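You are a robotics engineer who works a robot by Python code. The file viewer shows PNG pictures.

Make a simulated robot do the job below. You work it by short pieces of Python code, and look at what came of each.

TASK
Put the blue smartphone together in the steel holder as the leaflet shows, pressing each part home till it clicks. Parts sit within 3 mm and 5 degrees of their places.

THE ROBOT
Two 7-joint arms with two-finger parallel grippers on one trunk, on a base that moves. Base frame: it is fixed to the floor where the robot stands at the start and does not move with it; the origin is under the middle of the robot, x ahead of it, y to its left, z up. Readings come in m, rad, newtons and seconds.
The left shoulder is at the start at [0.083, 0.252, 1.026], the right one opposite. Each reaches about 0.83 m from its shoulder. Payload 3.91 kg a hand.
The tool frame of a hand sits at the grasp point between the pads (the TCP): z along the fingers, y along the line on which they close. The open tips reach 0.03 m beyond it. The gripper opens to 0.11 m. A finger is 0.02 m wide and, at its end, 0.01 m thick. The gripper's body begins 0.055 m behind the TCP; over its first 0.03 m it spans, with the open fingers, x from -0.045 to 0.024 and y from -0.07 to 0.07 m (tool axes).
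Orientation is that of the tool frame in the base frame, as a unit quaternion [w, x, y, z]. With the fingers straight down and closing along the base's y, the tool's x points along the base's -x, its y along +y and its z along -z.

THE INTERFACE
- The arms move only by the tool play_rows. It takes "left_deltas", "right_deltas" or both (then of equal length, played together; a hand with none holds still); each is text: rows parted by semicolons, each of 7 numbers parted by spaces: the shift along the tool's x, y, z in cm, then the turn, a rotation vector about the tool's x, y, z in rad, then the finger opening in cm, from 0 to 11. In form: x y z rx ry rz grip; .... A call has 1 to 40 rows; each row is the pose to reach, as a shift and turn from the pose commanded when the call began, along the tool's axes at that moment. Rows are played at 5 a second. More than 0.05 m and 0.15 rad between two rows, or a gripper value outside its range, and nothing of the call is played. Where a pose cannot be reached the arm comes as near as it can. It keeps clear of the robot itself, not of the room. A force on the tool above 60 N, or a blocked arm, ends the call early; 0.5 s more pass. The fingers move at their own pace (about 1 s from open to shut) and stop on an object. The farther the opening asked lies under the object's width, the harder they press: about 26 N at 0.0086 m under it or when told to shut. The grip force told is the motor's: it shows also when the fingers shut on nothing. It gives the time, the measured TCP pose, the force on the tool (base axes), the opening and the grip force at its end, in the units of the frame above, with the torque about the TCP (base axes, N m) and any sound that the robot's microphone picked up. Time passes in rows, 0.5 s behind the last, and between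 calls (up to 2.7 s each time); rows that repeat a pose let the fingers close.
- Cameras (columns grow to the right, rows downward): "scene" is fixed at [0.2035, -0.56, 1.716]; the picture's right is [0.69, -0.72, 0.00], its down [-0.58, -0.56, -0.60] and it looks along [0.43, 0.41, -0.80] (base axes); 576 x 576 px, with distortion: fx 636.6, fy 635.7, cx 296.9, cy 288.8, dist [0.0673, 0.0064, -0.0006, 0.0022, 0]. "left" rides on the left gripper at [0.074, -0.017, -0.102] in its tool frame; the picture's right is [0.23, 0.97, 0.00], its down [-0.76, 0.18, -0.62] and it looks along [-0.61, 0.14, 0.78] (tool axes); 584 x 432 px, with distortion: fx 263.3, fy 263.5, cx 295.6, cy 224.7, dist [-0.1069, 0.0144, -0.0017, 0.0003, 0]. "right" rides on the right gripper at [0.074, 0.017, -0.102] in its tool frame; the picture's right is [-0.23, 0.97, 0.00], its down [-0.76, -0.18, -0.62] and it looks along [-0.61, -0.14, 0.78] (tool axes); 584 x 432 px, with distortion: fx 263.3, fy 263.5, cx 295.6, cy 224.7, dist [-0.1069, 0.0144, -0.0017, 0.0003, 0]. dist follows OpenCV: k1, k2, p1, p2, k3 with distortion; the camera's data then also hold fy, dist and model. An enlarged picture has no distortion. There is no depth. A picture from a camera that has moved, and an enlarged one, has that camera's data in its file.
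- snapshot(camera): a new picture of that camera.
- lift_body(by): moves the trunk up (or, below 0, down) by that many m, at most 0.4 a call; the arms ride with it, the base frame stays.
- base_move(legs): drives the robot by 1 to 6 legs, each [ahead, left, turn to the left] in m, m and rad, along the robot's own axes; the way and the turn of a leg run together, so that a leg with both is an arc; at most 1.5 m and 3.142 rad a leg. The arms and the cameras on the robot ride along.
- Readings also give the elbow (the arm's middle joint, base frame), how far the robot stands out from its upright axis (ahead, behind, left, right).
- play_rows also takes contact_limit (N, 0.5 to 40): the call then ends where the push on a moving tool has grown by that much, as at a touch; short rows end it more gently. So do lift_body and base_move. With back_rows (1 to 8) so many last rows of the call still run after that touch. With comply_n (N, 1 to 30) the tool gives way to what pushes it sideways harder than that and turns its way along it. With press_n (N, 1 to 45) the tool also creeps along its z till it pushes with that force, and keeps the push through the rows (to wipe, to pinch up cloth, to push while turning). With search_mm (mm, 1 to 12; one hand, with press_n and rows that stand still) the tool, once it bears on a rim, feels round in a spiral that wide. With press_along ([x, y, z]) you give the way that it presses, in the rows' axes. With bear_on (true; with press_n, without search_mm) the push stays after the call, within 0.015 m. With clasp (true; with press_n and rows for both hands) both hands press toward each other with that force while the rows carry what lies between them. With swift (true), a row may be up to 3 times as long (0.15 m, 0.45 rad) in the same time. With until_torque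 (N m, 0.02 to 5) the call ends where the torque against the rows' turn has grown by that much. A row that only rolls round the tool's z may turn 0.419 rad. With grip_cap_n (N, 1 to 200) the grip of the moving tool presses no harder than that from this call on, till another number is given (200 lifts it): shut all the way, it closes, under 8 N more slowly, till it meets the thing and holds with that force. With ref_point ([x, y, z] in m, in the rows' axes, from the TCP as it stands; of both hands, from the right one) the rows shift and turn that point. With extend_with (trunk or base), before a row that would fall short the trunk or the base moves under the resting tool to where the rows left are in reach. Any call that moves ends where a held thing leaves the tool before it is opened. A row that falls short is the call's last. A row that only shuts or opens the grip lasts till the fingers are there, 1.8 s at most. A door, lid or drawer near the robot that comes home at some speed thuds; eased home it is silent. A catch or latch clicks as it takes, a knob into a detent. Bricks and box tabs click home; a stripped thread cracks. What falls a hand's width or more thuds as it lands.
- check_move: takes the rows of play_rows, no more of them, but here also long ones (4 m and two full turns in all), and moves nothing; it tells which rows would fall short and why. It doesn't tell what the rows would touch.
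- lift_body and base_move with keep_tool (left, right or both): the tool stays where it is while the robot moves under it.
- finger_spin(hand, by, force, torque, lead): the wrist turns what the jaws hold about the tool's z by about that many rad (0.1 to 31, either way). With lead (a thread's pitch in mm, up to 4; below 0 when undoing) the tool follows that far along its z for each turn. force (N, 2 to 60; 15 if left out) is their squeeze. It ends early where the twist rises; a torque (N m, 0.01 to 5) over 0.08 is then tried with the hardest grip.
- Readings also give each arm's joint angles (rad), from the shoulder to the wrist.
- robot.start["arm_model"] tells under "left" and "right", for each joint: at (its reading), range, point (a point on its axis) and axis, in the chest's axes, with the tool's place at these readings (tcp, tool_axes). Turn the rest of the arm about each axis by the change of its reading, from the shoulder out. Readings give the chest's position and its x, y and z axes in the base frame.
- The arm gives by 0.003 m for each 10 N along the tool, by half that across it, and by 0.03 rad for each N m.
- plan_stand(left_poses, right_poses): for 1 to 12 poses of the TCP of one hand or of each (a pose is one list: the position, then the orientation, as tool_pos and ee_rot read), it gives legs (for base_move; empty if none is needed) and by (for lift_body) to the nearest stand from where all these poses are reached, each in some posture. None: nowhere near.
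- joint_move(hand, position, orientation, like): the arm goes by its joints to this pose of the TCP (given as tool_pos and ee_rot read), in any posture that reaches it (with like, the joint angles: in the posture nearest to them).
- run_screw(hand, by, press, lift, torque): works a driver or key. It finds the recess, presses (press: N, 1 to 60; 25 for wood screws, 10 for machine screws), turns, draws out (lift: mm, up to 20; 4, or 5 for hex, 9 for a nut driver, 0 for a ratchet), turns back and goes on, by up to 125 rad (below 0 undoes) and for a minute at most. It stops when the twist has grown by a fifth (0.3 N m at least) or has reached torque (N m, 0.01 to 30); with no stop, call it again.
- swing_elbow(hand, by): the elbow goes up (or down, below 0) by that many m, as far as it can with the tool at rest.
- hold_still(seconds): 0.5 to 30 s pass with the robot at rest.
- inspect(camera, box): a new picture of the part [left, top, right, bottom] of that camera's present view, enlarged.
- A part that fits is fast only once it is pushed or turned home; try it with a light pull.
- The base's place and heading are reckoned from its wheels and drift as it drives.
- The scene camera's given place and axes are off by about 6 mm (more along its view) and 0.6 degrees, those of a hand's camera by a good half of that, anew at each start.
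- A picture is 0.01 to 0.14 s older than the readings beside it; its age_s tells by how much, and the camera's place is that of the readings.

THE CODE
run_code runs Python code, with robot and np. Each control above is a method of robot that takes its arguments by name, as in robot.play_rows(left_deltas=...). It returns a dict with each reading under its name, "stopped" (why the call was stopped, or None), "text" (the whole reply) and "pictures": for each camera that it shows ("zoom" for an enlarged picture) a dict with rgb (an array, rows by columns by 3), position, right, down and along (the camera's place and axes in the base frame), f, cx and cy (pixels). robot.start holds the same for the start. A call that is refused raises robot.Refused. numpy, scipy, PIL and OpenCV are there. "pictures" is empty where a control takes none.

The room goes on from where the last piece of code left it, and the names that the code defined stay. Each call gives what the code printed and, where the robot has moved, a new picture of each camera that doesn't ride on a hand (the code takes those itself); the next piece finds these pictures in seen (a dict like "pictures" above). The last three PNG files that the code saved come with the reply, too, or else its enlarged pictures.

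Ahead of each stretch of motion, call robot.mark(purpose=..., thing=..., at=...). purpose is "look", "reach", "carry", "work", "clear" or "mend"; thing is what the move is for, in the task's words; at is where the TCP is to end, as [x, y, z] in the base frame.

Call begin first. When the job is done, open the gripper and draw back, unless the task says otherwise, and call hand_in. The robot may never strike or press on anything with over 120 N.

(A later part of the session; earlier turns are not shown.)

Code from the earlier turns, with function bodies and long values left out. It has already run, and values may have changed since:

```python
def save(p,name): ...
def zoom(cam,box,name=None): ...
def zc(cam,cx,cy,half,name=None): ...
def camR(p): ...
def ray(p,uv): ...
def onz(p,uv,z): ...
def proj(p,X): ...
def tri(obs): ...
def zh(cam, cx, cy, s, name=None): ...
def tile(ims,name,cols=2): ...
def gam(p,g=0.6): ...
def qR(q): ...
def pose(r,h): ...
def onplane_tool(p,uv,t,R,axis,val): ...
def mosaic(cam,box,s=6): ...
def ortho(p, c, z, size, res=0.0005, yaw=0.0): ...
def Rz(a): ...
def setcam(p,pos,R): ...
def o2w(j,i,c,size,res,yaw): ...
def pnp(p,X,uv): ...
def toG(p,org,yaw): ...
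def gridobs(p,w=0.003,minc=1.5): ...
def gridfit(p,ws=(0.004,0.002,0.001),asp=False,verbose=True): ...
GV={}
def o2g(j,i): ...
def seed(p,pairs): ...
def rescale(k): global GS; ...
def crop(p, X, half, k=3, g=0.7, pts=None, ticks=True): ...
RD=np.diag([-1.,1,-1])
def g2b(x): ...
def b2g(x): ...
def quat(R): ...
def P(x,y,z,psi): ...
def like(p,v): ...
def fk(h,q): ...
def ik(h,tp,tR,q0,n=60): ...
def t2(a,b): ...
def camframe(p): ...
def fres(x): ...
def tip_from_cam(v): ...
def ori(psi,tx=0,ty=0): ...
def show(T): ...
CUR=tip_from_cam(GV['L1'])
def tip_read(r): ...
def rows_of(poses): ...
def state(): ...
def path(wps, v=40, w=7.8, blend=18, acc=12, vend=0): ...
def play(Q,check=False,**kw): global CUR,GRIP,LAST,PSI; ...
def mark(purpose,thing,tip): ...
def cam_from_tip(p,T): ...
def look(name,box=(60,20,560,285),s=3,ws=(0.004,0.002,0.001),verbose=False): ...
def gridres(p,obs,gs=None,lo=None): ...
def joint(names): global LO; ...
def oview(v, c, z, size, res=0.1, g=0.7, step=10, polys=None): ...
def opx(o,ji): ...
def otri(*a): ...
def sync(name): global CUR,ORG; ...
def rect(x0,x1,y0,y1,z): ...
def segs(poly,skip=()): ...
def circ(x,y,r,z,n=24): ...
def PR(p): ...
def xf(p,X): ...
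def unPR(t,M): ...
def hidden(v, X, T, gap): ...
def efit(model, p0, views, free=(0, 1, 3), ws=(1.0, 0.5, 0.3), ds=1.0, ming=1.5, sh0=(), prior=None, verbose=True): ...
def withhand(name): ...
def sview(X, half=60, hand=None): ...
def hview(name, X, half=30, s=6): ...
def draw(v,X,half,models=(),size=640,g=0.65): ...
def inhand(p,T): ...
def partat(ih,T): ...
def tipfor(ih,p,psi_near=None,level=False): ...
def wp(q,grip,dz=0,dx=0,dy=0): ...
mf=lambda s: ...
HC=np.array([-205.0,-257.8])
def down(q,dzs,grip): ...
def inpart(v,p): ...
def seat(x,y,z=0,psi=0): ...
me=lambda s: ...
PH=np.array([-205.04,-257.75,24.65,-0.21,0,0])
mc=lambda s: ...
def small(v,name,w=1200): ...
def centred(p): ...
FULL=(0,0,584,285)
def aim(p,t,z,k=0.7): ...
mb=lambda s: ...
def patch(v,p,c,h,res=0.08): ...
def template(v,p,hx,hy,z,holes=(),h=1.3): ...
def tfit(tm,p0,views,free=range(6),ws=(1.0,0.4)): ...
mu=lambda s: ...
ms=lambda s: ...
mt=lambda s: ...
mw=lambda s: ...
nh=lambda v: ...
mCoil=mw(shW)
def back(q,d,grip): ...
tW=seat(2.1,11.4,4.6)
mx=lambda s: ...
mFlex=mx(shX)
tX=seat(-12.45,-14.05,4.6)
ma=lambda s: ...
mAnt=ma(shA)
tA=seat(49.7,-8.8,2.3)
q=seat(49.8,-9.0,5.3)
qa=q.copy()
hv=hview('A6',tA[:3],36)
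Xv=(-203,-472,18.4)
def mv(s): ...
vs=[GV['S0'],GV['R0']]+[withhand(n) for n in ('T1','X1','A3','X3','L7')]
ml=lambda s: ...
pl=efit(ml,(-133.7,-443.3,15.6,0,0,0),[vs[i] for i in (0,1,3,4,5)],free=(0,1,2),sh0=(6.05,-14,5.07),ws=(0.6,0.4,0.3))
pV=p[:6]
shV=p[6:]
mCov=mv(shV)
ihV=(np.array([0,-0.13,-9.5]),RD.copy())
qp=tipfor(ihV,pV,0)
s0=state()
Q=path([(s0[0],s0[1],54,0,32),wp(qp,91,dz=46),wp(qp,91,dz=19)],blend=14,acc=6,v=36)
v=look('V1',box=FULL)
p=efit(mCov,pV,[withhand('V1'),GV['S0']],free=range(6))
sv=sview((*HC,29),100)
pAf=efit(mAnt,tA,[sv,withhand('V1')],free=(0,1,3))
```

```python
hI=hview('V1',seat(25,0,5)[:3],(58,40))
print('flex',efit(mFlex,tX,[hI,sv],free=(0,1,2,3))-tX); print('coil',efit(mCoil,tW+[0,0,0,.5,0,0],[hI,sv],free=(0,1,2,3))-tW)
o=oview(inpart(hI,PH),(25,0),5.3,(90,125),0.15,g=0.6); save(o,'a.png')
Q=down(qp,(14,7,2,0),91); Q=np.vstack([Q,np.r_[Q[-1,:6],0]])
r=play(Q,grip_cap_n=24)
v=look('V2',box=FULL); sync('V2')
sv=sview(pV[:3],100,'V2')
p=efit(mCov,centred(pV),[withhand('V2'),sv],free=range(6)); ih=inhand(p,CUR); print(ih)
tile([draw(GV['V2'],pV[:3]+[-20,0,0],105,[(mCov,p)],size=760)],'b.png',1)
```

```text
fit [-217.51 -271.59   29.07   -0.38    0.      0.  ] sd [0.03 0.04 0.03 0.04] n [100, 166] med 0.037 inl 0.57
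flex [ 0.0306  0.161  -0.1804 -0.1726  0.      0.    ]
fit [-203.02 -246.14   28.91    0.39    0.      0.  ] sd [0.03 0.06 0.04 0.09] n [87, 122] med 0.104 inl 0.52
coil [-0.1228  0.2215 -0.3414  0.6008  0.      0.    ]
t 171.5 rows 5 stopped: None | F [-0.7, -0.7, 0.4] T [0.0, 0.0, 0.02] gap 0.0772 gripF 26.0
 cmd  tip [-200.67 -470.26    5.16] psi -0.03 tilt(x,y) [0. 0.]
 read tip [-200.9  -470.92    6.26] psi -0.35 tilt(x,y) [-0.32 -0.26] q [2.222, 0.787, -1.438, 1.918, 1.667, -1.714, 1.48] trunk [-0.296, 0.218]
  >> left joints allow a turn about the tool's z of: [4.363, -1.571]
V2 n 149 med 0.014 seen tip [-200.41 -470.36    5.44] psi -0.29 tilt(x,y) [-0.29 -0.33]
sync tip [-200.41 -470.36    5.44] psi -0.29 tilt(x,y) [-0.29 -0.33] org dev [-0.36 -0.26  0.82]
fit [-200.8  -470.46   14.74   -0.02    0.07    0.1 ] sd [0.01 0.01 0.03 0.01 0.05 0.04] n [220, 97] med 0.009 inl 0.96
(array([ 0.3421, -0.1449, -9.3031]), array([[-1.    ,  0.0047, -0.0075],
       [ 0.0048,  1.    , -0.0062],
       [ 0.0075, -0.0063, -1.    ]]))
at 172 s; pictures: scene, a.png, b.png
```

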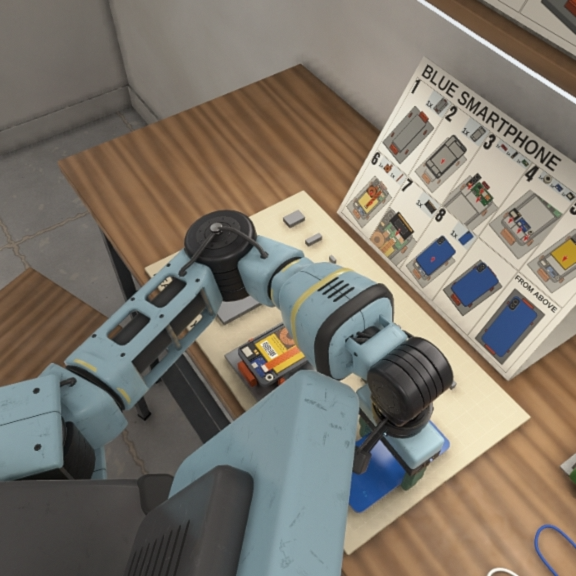

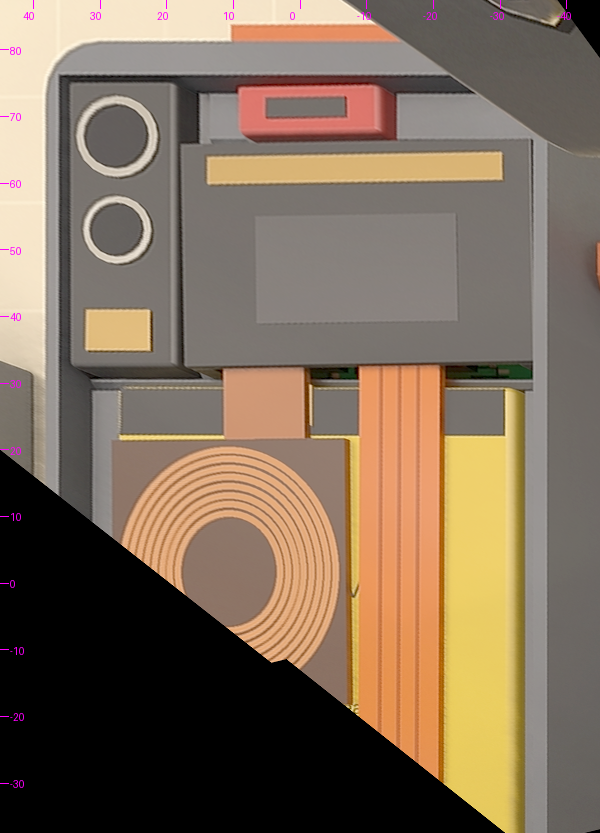

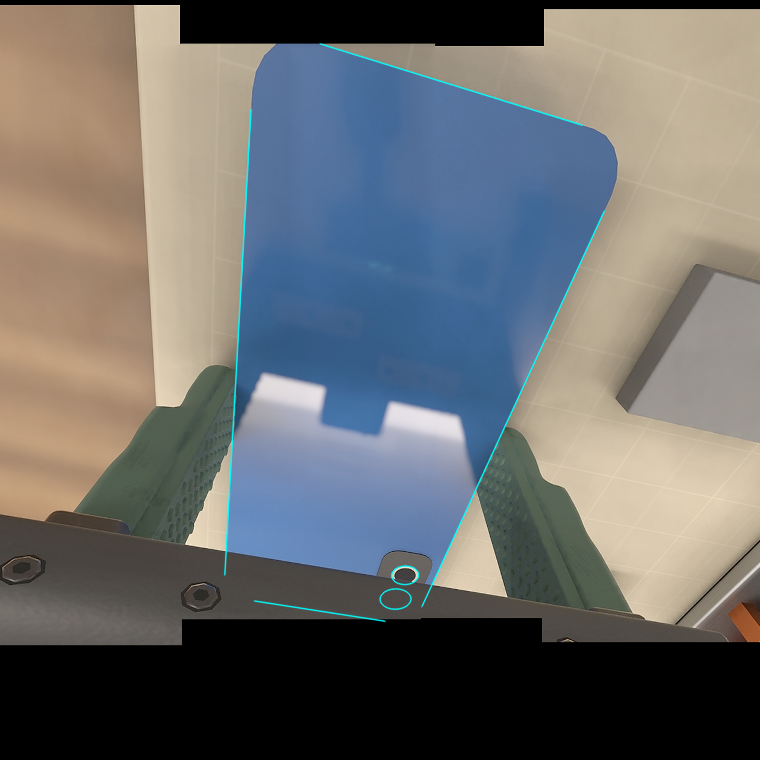

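```python
tV=seat(0,0,6.4); q=tipfor(ih,tV,0); s0=state(); print(q)
mark('carry','blue back cover',q)
Q=path([wp(s0,0,dz=38),wp(q,0,dz=23),wp(q,0,dz=11)],blend=10,acc=4,v=30); print(Q[:,:3].round(1).tolist()); r=play(Q)
v=look('V3',box=FULL); sync('V3')
pp=partat(ih,CUR); sv=sview((*HC,33),100,'V3')
p=efit(mCov,pp,[withhand('V3'),sv],free=range(6)); print(inhand(p,CUR),tV)
tile([draw(GV['V3'],pp[:3]+[-20,0,0],105,[(mCov,p)],size=760),draw(sv,(*HC,33),95,[(mCov,p)],size=760)],'b.png')
```

```text
[-204.6271 -257.6665   21.749    -0.4809   -0.3604   -0.4287]
[[-200.4, -470.4, 7.7], [-200.4, -470.4, 13.9], [-200.4, -470.4, 24.1], [-200.4, -469.6, 38.1], [-200.7, -453.8, 43.5], [-201.2, -431.8, 43.7], [-201.7, -405.9, 43.8], [-202.3, -376.6, 44.0], [-202.8, -347.3, 44.2], [-203.4, -321.3, 44.4], [-203.8, -299.4, 44.5], [-204.2, -281.3, 44.6], [-204.4, -267.2, 44.7], [-204.6, -258.2, 41.2], [-204.6, -257.7, 35.0], [-204.6, -257.7, 32.7]]
t 175.0 rows 16 stopped: None | F [-0.4, 0.0, -0.2] T [0.04, 0.01, 0.02] gap 0.0772 gripF 25.7
 cmd  tip [-204.63 -257.67   32.75] psi -0.48 tilt(x,y) [-0.36 -0.43]
 read tip [-205.74 -257.71   34.76] psi -0.35 tilt(x,y) [-0.32 -0.26] q [2.234, 1.388, -1.347, 2.079, 1.73, -1.815, 1.052] trunk [-0.296, 0.218]
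  >> left joints allow a turn about the tool's z of: [4.014, -1.92]
V3 n 473 med 0.016 seen tip [-205.32 -257.32   33.31] psi -0.30 tilt(x,y) [-0.25 -0.31]
sync tip [-205.32 -257.32   33.31] psi -0.30 tilt(x,y) [-0.25 -0.31] org dev [-0.22 -0.18  1.3 ]
fit [-205.73 -257.48   42.52   -0.05    0.37    0.06] sd [0.01 0.01 0.03 0.01 0.03 0.03] n [220, 214] med 0.017 inl 0.87
(array([ 0.3627, -0.2032, -9.2088]), array([[-1.    ,  0.0044, -0.0065],
       [ 0.0045,  0.9999, -0.0108],
       [ 0.0065, -0.0109, -0.9999]])) [-205.04 -257.75   31.05   -0.21    0.      0.  ]
at 175 s; pictures: scene, b.png
```

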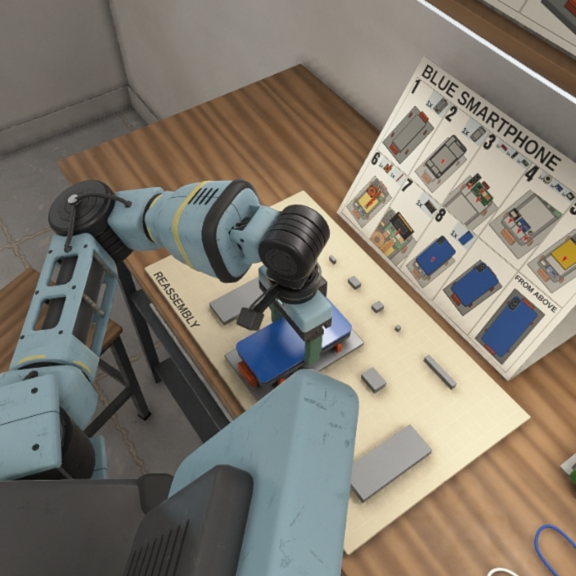

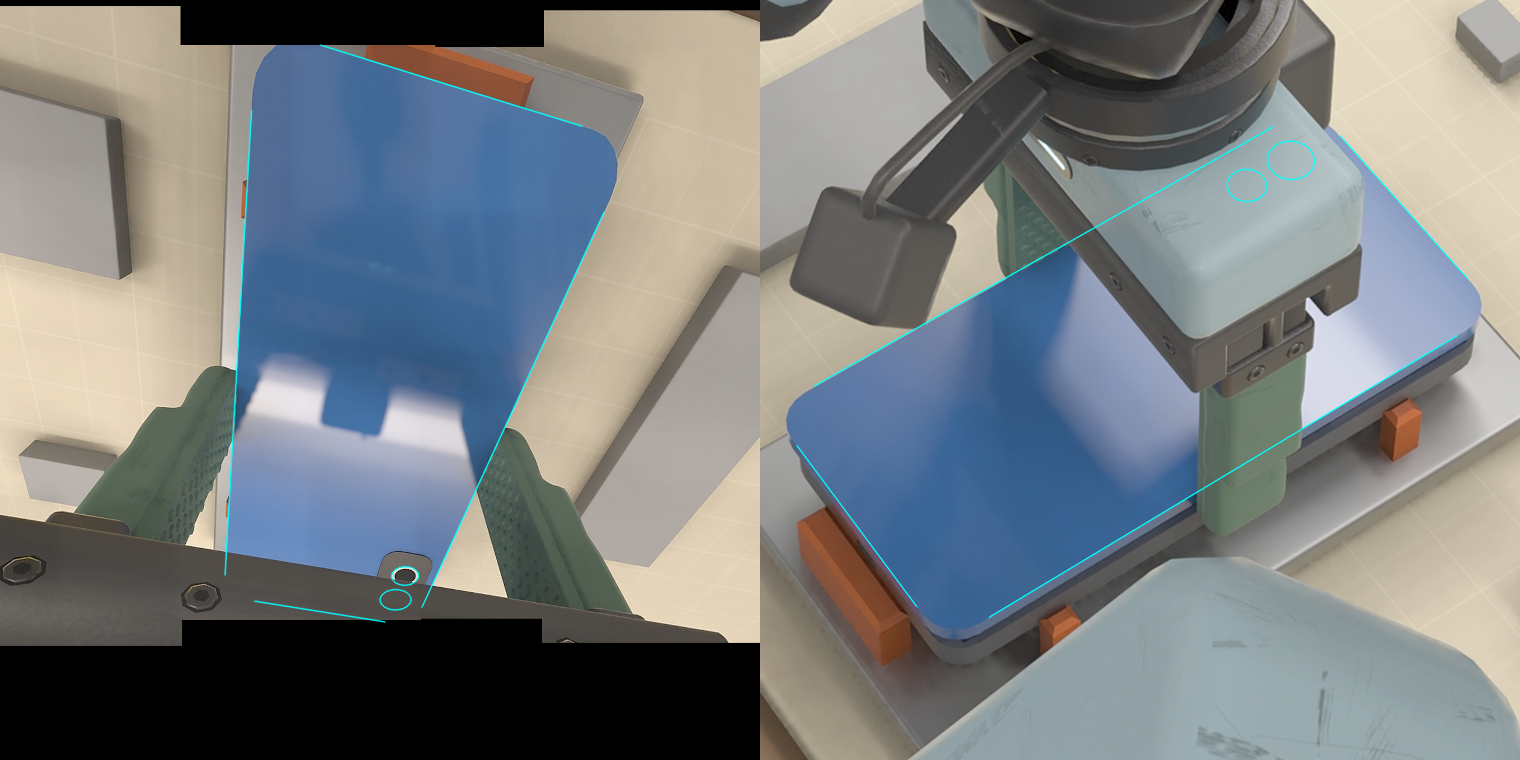

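```python
print(state(), CUR, p, tV, ih)
```

```text
[-205.3177 -257.3153   33.3102   -0.3042   -0.2534   -0.3091    0.    ] (array([-205.3177, -257.3153,   33.3102]), array([[-1.    ,  0.0053,  0.0054],
       [ 0.0053,  1.    , -0.0044],
       [-0.0054, -0.0044, -1.    ]])) [-205.7311 -257.4758   42.5177   -0.0475    0.3687    0.0602] [-205.04 -257.75   31.05   -0.21    0.      0.  ] (array([ 0.3421, -0.1449, -9.3031]), array([[-1.    ,  0.0047, -0.0075],
       [ 0.0048,  1.    , -0.0062],
       [ 0.0075, -0.0063, -1.    ]]))
at 175 s; pictures: none, as the robot has not moved
```

```python
q=aim(p,tV,26.6,0.85)
Q=down(q,(3,0.6,0),0)
r=play(Q)
v=look('V4'); sync('V4')
p4=partat(ih,CUR); print(p4, p4-tV)
sv=sview((*HC,35),105,'V4')
small(sv,'a.png')
```

```text
t 175.8 rows 3 stopped: None | F [0.4, 0.3, -0.2] T [-0.03, 0.0, -0.02] gap 0.0772 gripF 25.8
 cmd  tip [-204.73 -257.55   26.6 ] psi -0.47 tilt(x,y) [-0.25 -0.31]
 read tip [-204.59 -258.71   26.81] psi -0.47 tilt(x,y) [-0.22 -0.14] q [2.22, 1.389, -1.353, 2.084, 1.719, -1.799, 1.052] trunk [-0.296, 0.218]
  >> left joints allow a turn about the tool's z of: [4.014, -1.92]
V4 n 286 med 0.017 seen tip [-205.14 -258.17   25.86] psi -0.33 tilt(x,y) [-0.25 -0.28]
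sync tip [-205.14 -258.17   25.86] psi -0.33 tilt(x,y) [-0.25 -0.28] org dev [ 0.35 -0.6   0.68]
[-205.5239 -258.2673   35.1647   -0.0593    0.1049    0.1502] [-0.4839 -0.5173  4.1147  0.1507  0.1049  0.1502]
at 176 s; pictures: scene, a.png
```

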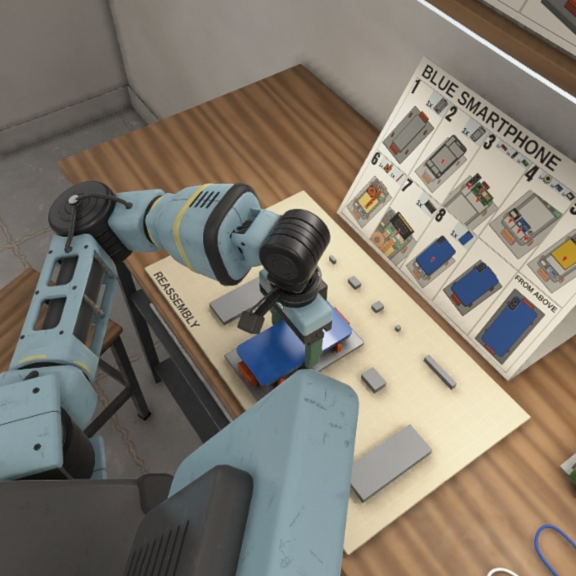

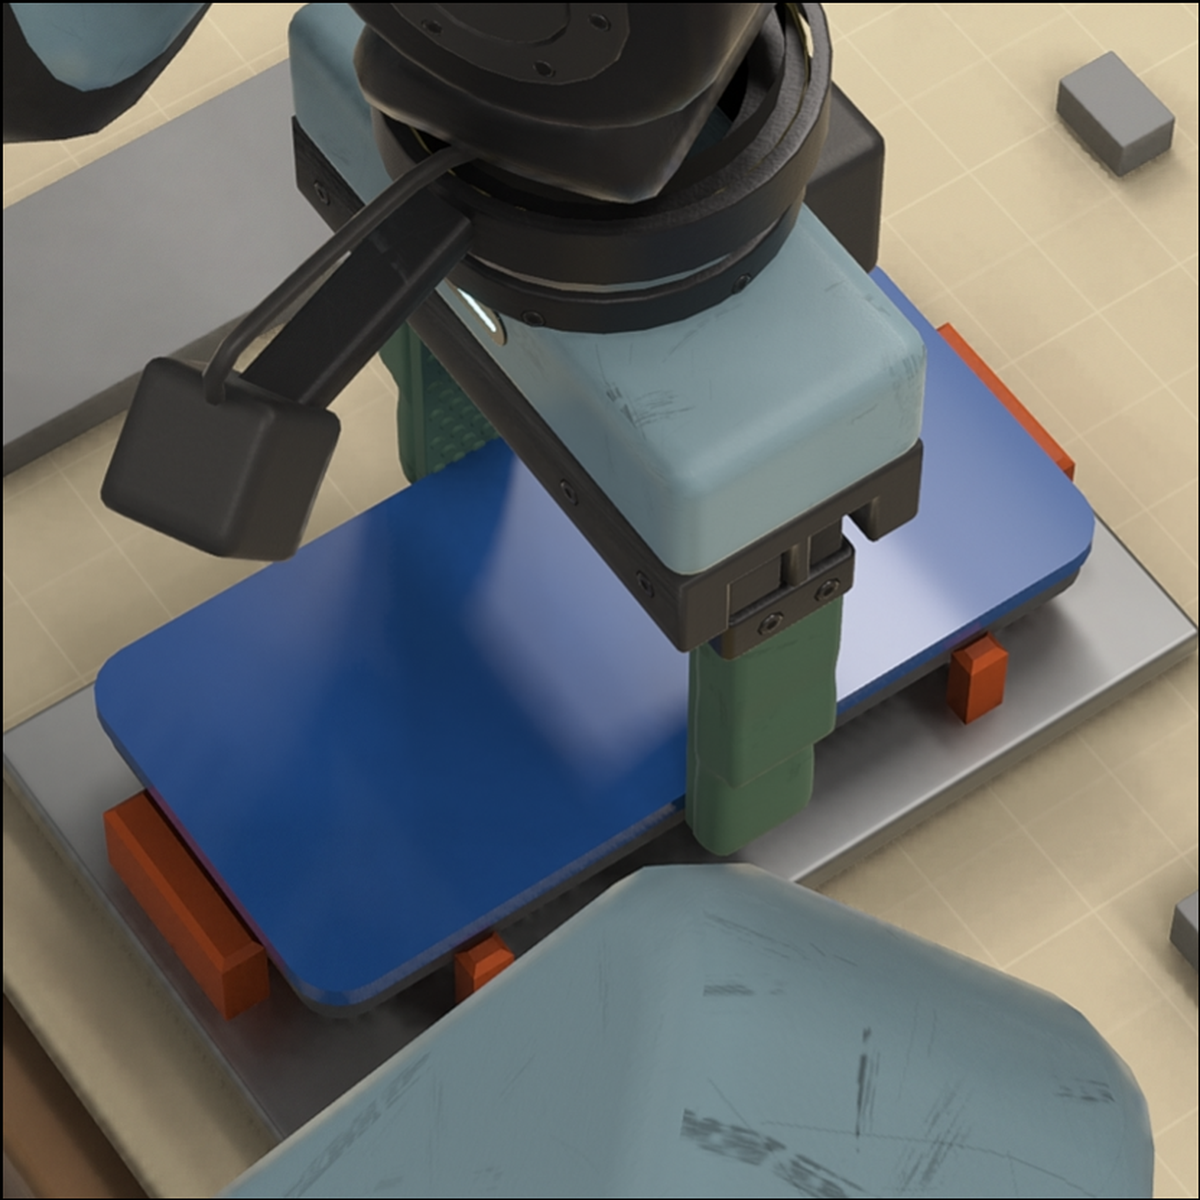

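```python
q=aim(p4,tV,21.8,0.9)
mark('work','blue back cover',q)
Q=down(q,(4.0,3.6,2.2,0.6,-1.2,-3,-4.2),0)
r=play(Q)
v=look('V5')
print(partat(ih,tip_from_cam(v))-tV)
```

```text
t 177.3 rows 7 stopped: None | F [0.5, 2.0, 9.5] T [0.01, 0.06, -0.01] gap 0.0772 gripF 26.0
 cmd  tip [-204.7 -257.7   17.6] psi -0.48 tilt(x,y) [-0.25 -0.28]
 read tip [-204.35 -257.22   22.14] psi -0.35 tilt(x,y) [-0.42 -0.39] q [2.21, 1.393, -1.354, 2.086, 1.709, -1.787, 1.049] trunk [-0.296, 0.218]
  >> left joints allow a turn about the tool's z of: [4.014, -1.92]
  >> heard: snap
V5 n 272 med 0.017 seen tip [-204.69 -257.64   21.86] psi -0.31 tilt(x,y) [-0.29 -0.45]
[-0.0664  0.0121  0.108   0.1689  0.0705 -0.02  ]
at 177 s; pictures: scene, 1468_zoom.png, 1469_zoom.png, 1470_zoom.png
```

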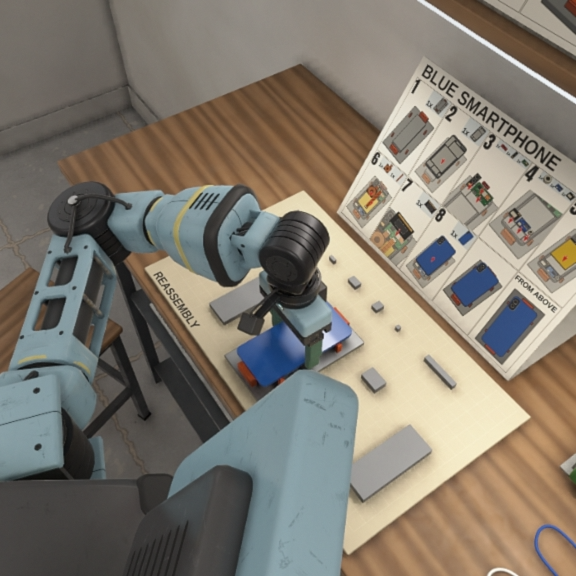

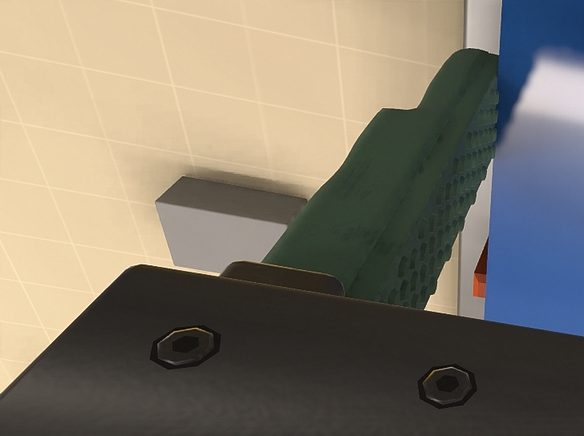

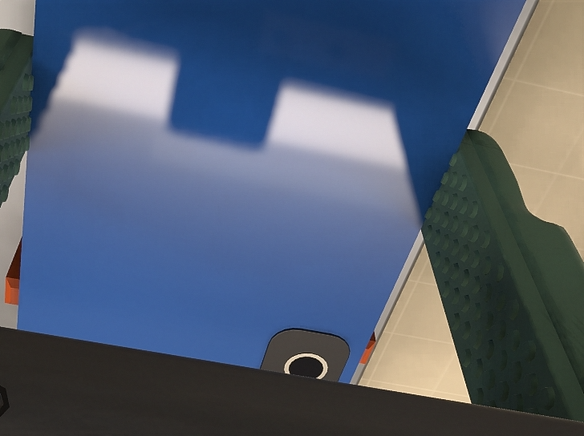

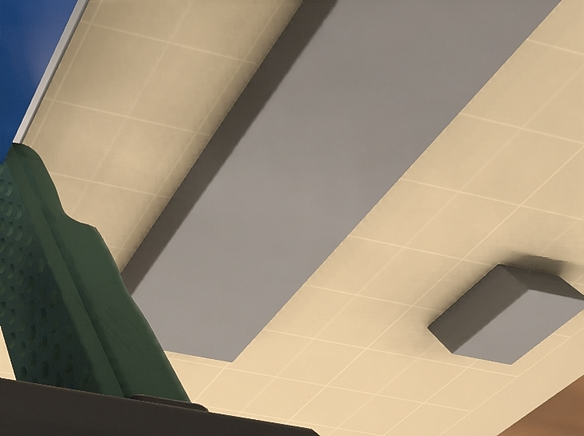

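```python
q=state()[:6].copy(); q[2]=21.8
mark('work','blue back cover',q)
r=play(down(q,(-1.0,1.0,1.0),0))
v=look('V6')
print(partat(ih,tip_from_cam(v))-tV)
sv=sview((*HC,33),105,'V6'); small(sv,'a.png')
```

```text
t 178.0 rows 3 stopped: None | F [-0.1, 0.6, -2.3] T [-0.05, -0.05, 0.02] gap 0.0772 gripF 26.1
 cmd  tip [-204.7 -257.7   22.8] psi -0.48 tilt(x,y) [-0.25 -0.28]
 read tip [-204.47 -257.23   22.24] psi -0.35 tilt(x,y) [-0.44 -0.16] q [2.21, 1.393, -1.353, 2.087, 1.71, -1.789, 1.051] trunk [-0.296, 0.218]
  >> left joints allow a turn about the tool's z of: [4.014, -1.92]
V6 n 271 med 0.018 seen tip [-204.69 -257.64   21.88] psi -0.32 tilt(x,y) [-0.27 -0.39]
[-0.0564  0.0125  0.1329  0.1626  0.0903  0.0429]
at 178 s; pictures: scene, a.png
```

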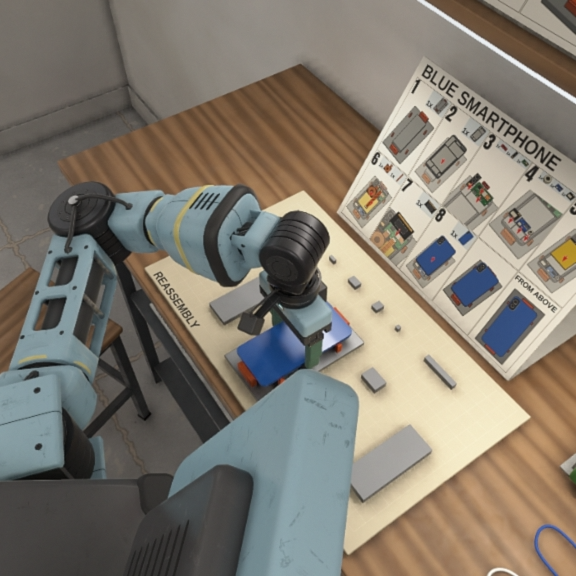

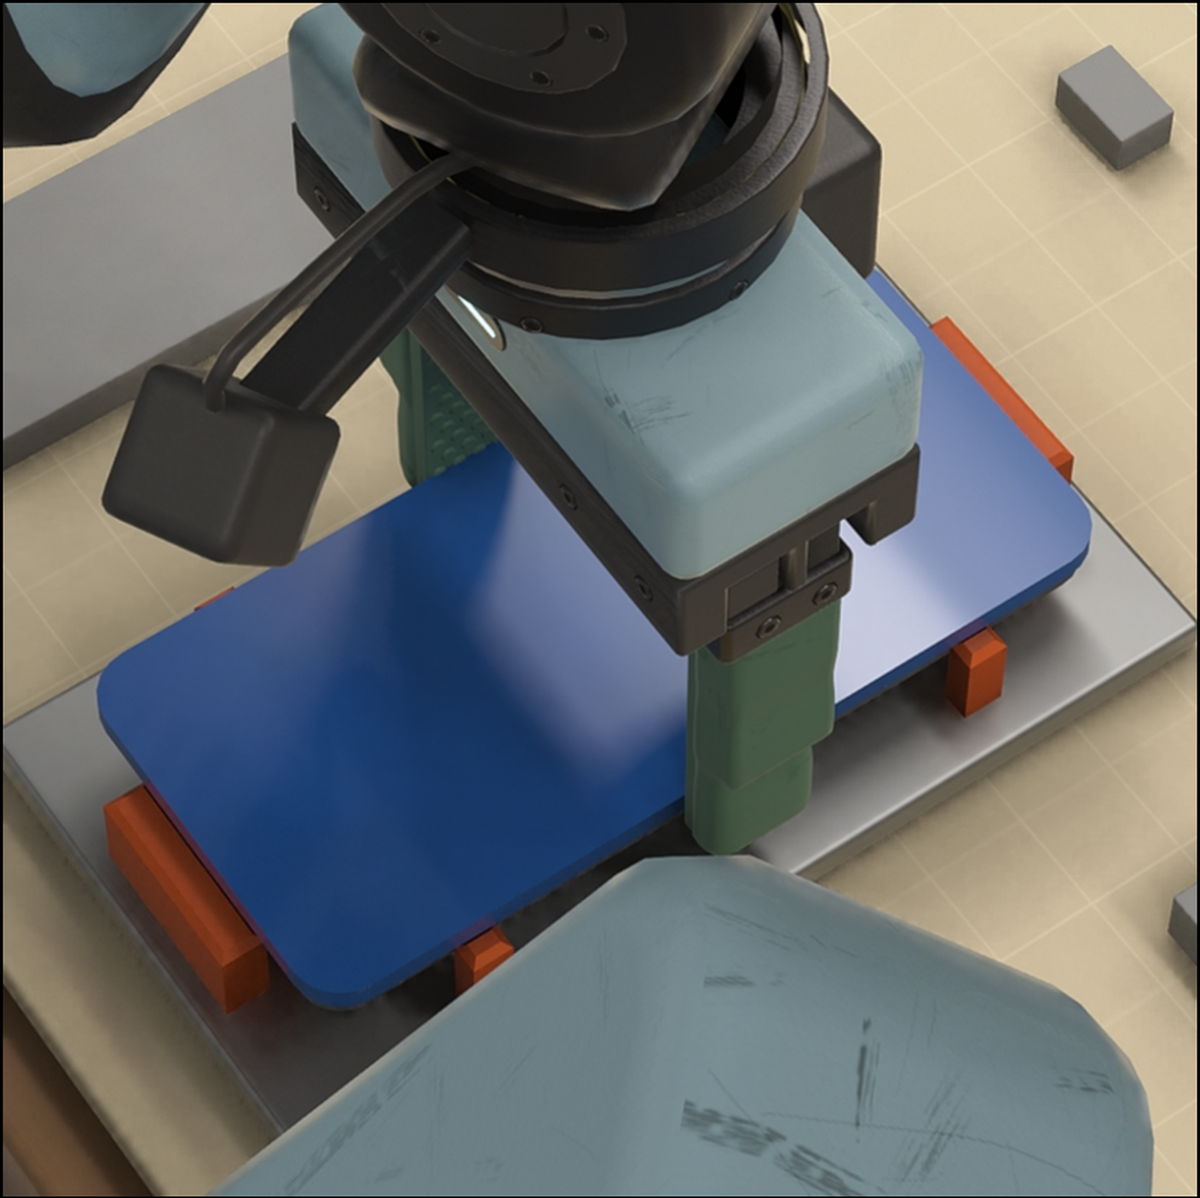

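```python
end=(q[0]-25,q[1]+70,140)
mark('clear','blue back cover',end)
r=play(down(q,(0,0,0),94))
if r['left_finger_gap']>0.086:
    Q=path([wp(q,94,dz=45),(*end,q[3],94)],blend=25)
    play(Q,check=True)
    r=play(Q)
```

```text
t 178.7 rows 3 stopped: None | F [-0.3, -0.9, 0.5] T [0.02, -0.03, 0.04] gap 0.0945 gripF 0.1
 cmd  tip [-204.7 -257.7   21.8] psi -0.48 tilt(x,y) [-0.25 -0.28]
 read tip [-204.28 -257.1    22.34] psi -0.92 tilt(x,y) [-0.42 -0.39] q [2.208, 1.393, -1.351, 2.086, 1.71, -1.789, 1.042] trunk [-0.296, 0.218]
  >> left_mean force: [0.12, -0.2, 0.02]
  >> right_mean force: [-0.07, -0.24, 0.05]
  >> left joints allow a turn about the tool's z of: [4.014, -1.92]
7 rows; left hand would fall short: row 6, 7 (row 6: joint 1, 6 at its end (1 is at the shoulder); short by 0.016 m and 0.0 rad; another posture of the arm reaches the last pose; with extend_with the robot looks for a place from which the rows are in reach)
t 180.5 rows 7 stopped: None | F [-0.3, 0.6, 0.5] T [0.01, -0.01, 0.0] gap 0.0945 gripF 0.0
 cmd  tip [-229.7 -187.7  140. ] psi -0.48 tilt(x,y) [0. 0.]
 read tip [-223.13 -202.47  124.64] psi -1.04 tilt(x,y) [-0.23 -0.02] q [2.939, 1.44, -1.808, 1.981, 1.897, -2.012, 0.935] trunk [-0.296, 0.218]
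  >> left hand out of reach, approached as far as the arm can: row 6 (row 6: joint 1, 6 at its end (1 is at the shoulder); short by 0.016 m and 0.0 rad)
  >> left joints allow a turn about the tool's z of: [3.84, -1.92]
at 181 s; pictures: scene
```

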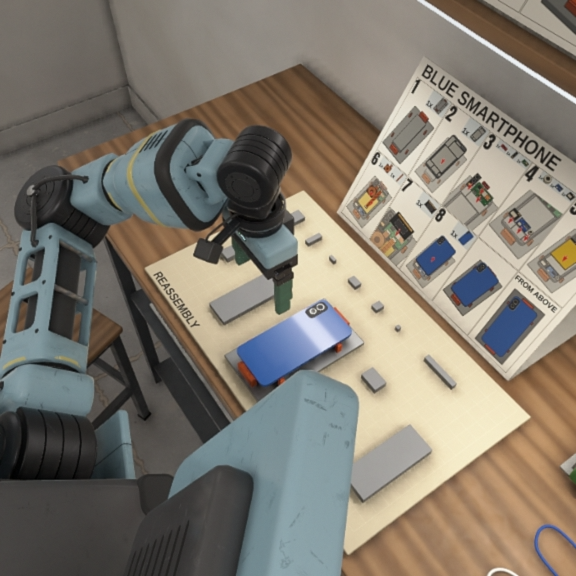

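```python
CUR=tip_read(r)
v=look('V7'); sync('V7')
sv=sview((*HC,33),105,'V7')
try:
    res=efit(mCov,tV,[sv]); print(res)
except Exception as e: print('efit',e)
small(sv,'a.png')
from PIL import Image
z=robot.inspect(camera='scene',box=[400,210,576,386])['pictures']['zoom']['rgb']; Image.fromarray(z).save('b.png')
h=robot.snapshot(camera='left')['pictures']['left']['rgb']; Image.fromarray(h).resize((1168,864)).save('c.png')
```

```text
V7 n 735 med 0.027 seen tip [-224.29 -203.48  124.13] psi -0.87 tilt(x,y) [-0.16  0.  ]
sync tip [-224.29 -203.48  124.13] psi -0.87 tilt(x,y) [-0.16  0.  ] org dev [1.2  0.73 0.26]
fit [-204.99 -257.68   31.05    0.02    0.      0.  ] sd [0.02 0.01 0.01] n [436] med 0.026 inl 0.97
[-204.987  -257.6785   31.05      0.0166    0.        0.    ]
at 181 s; pictures: a.png, b.png, c.png
```

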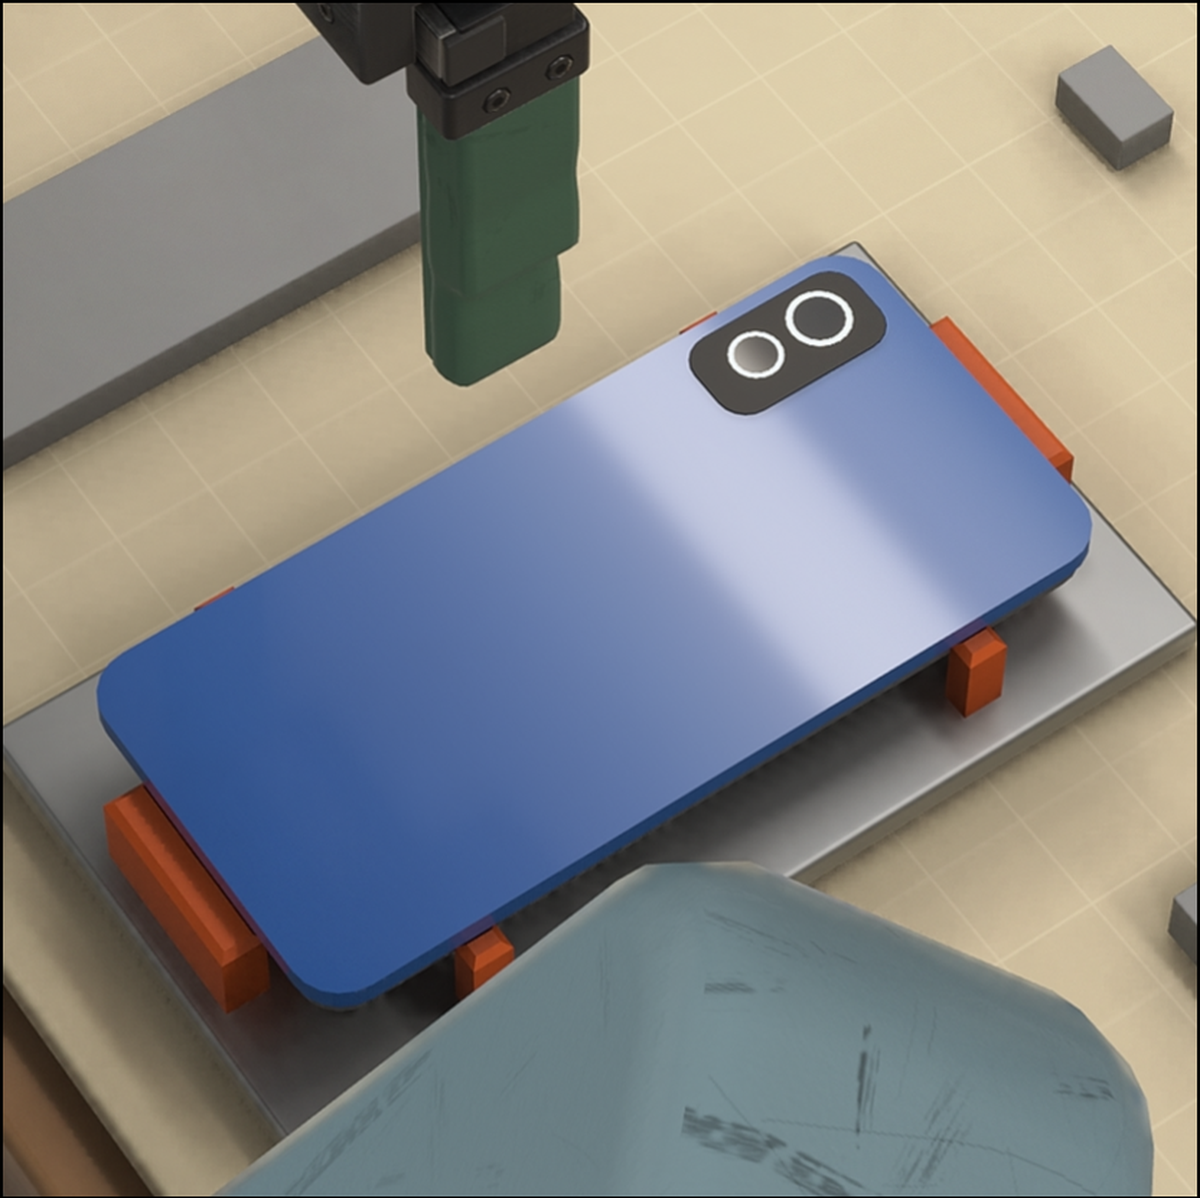

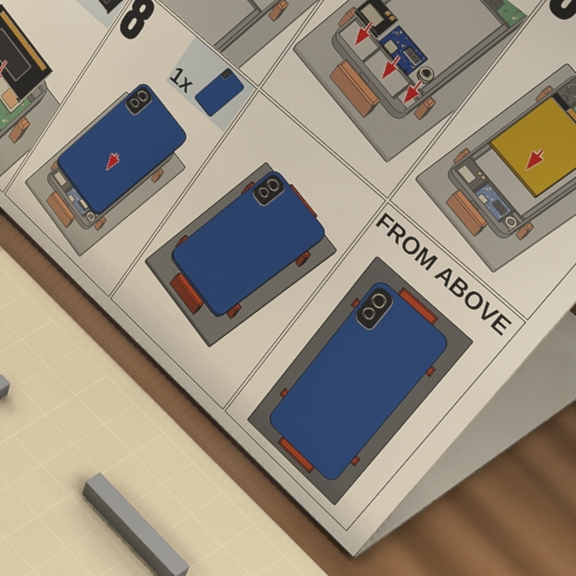

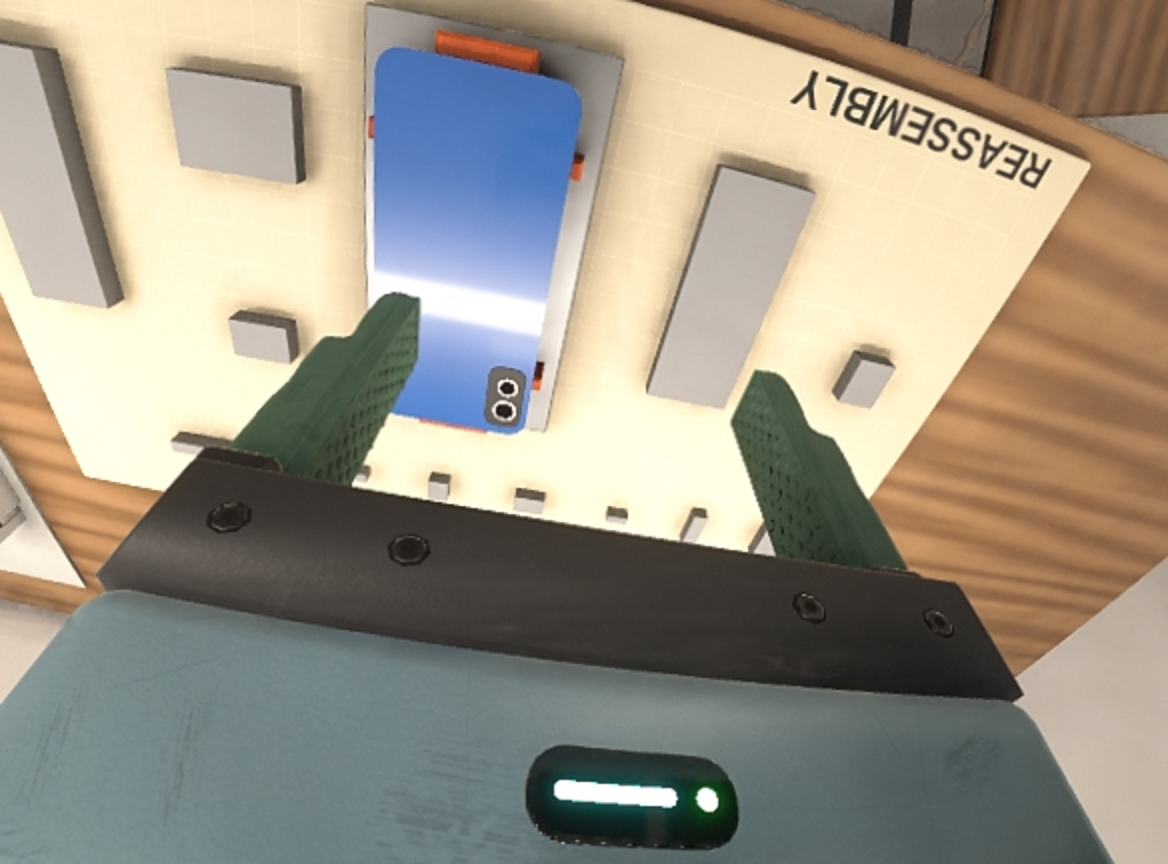

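Request:
hand_in()

```text
Handed in.
```

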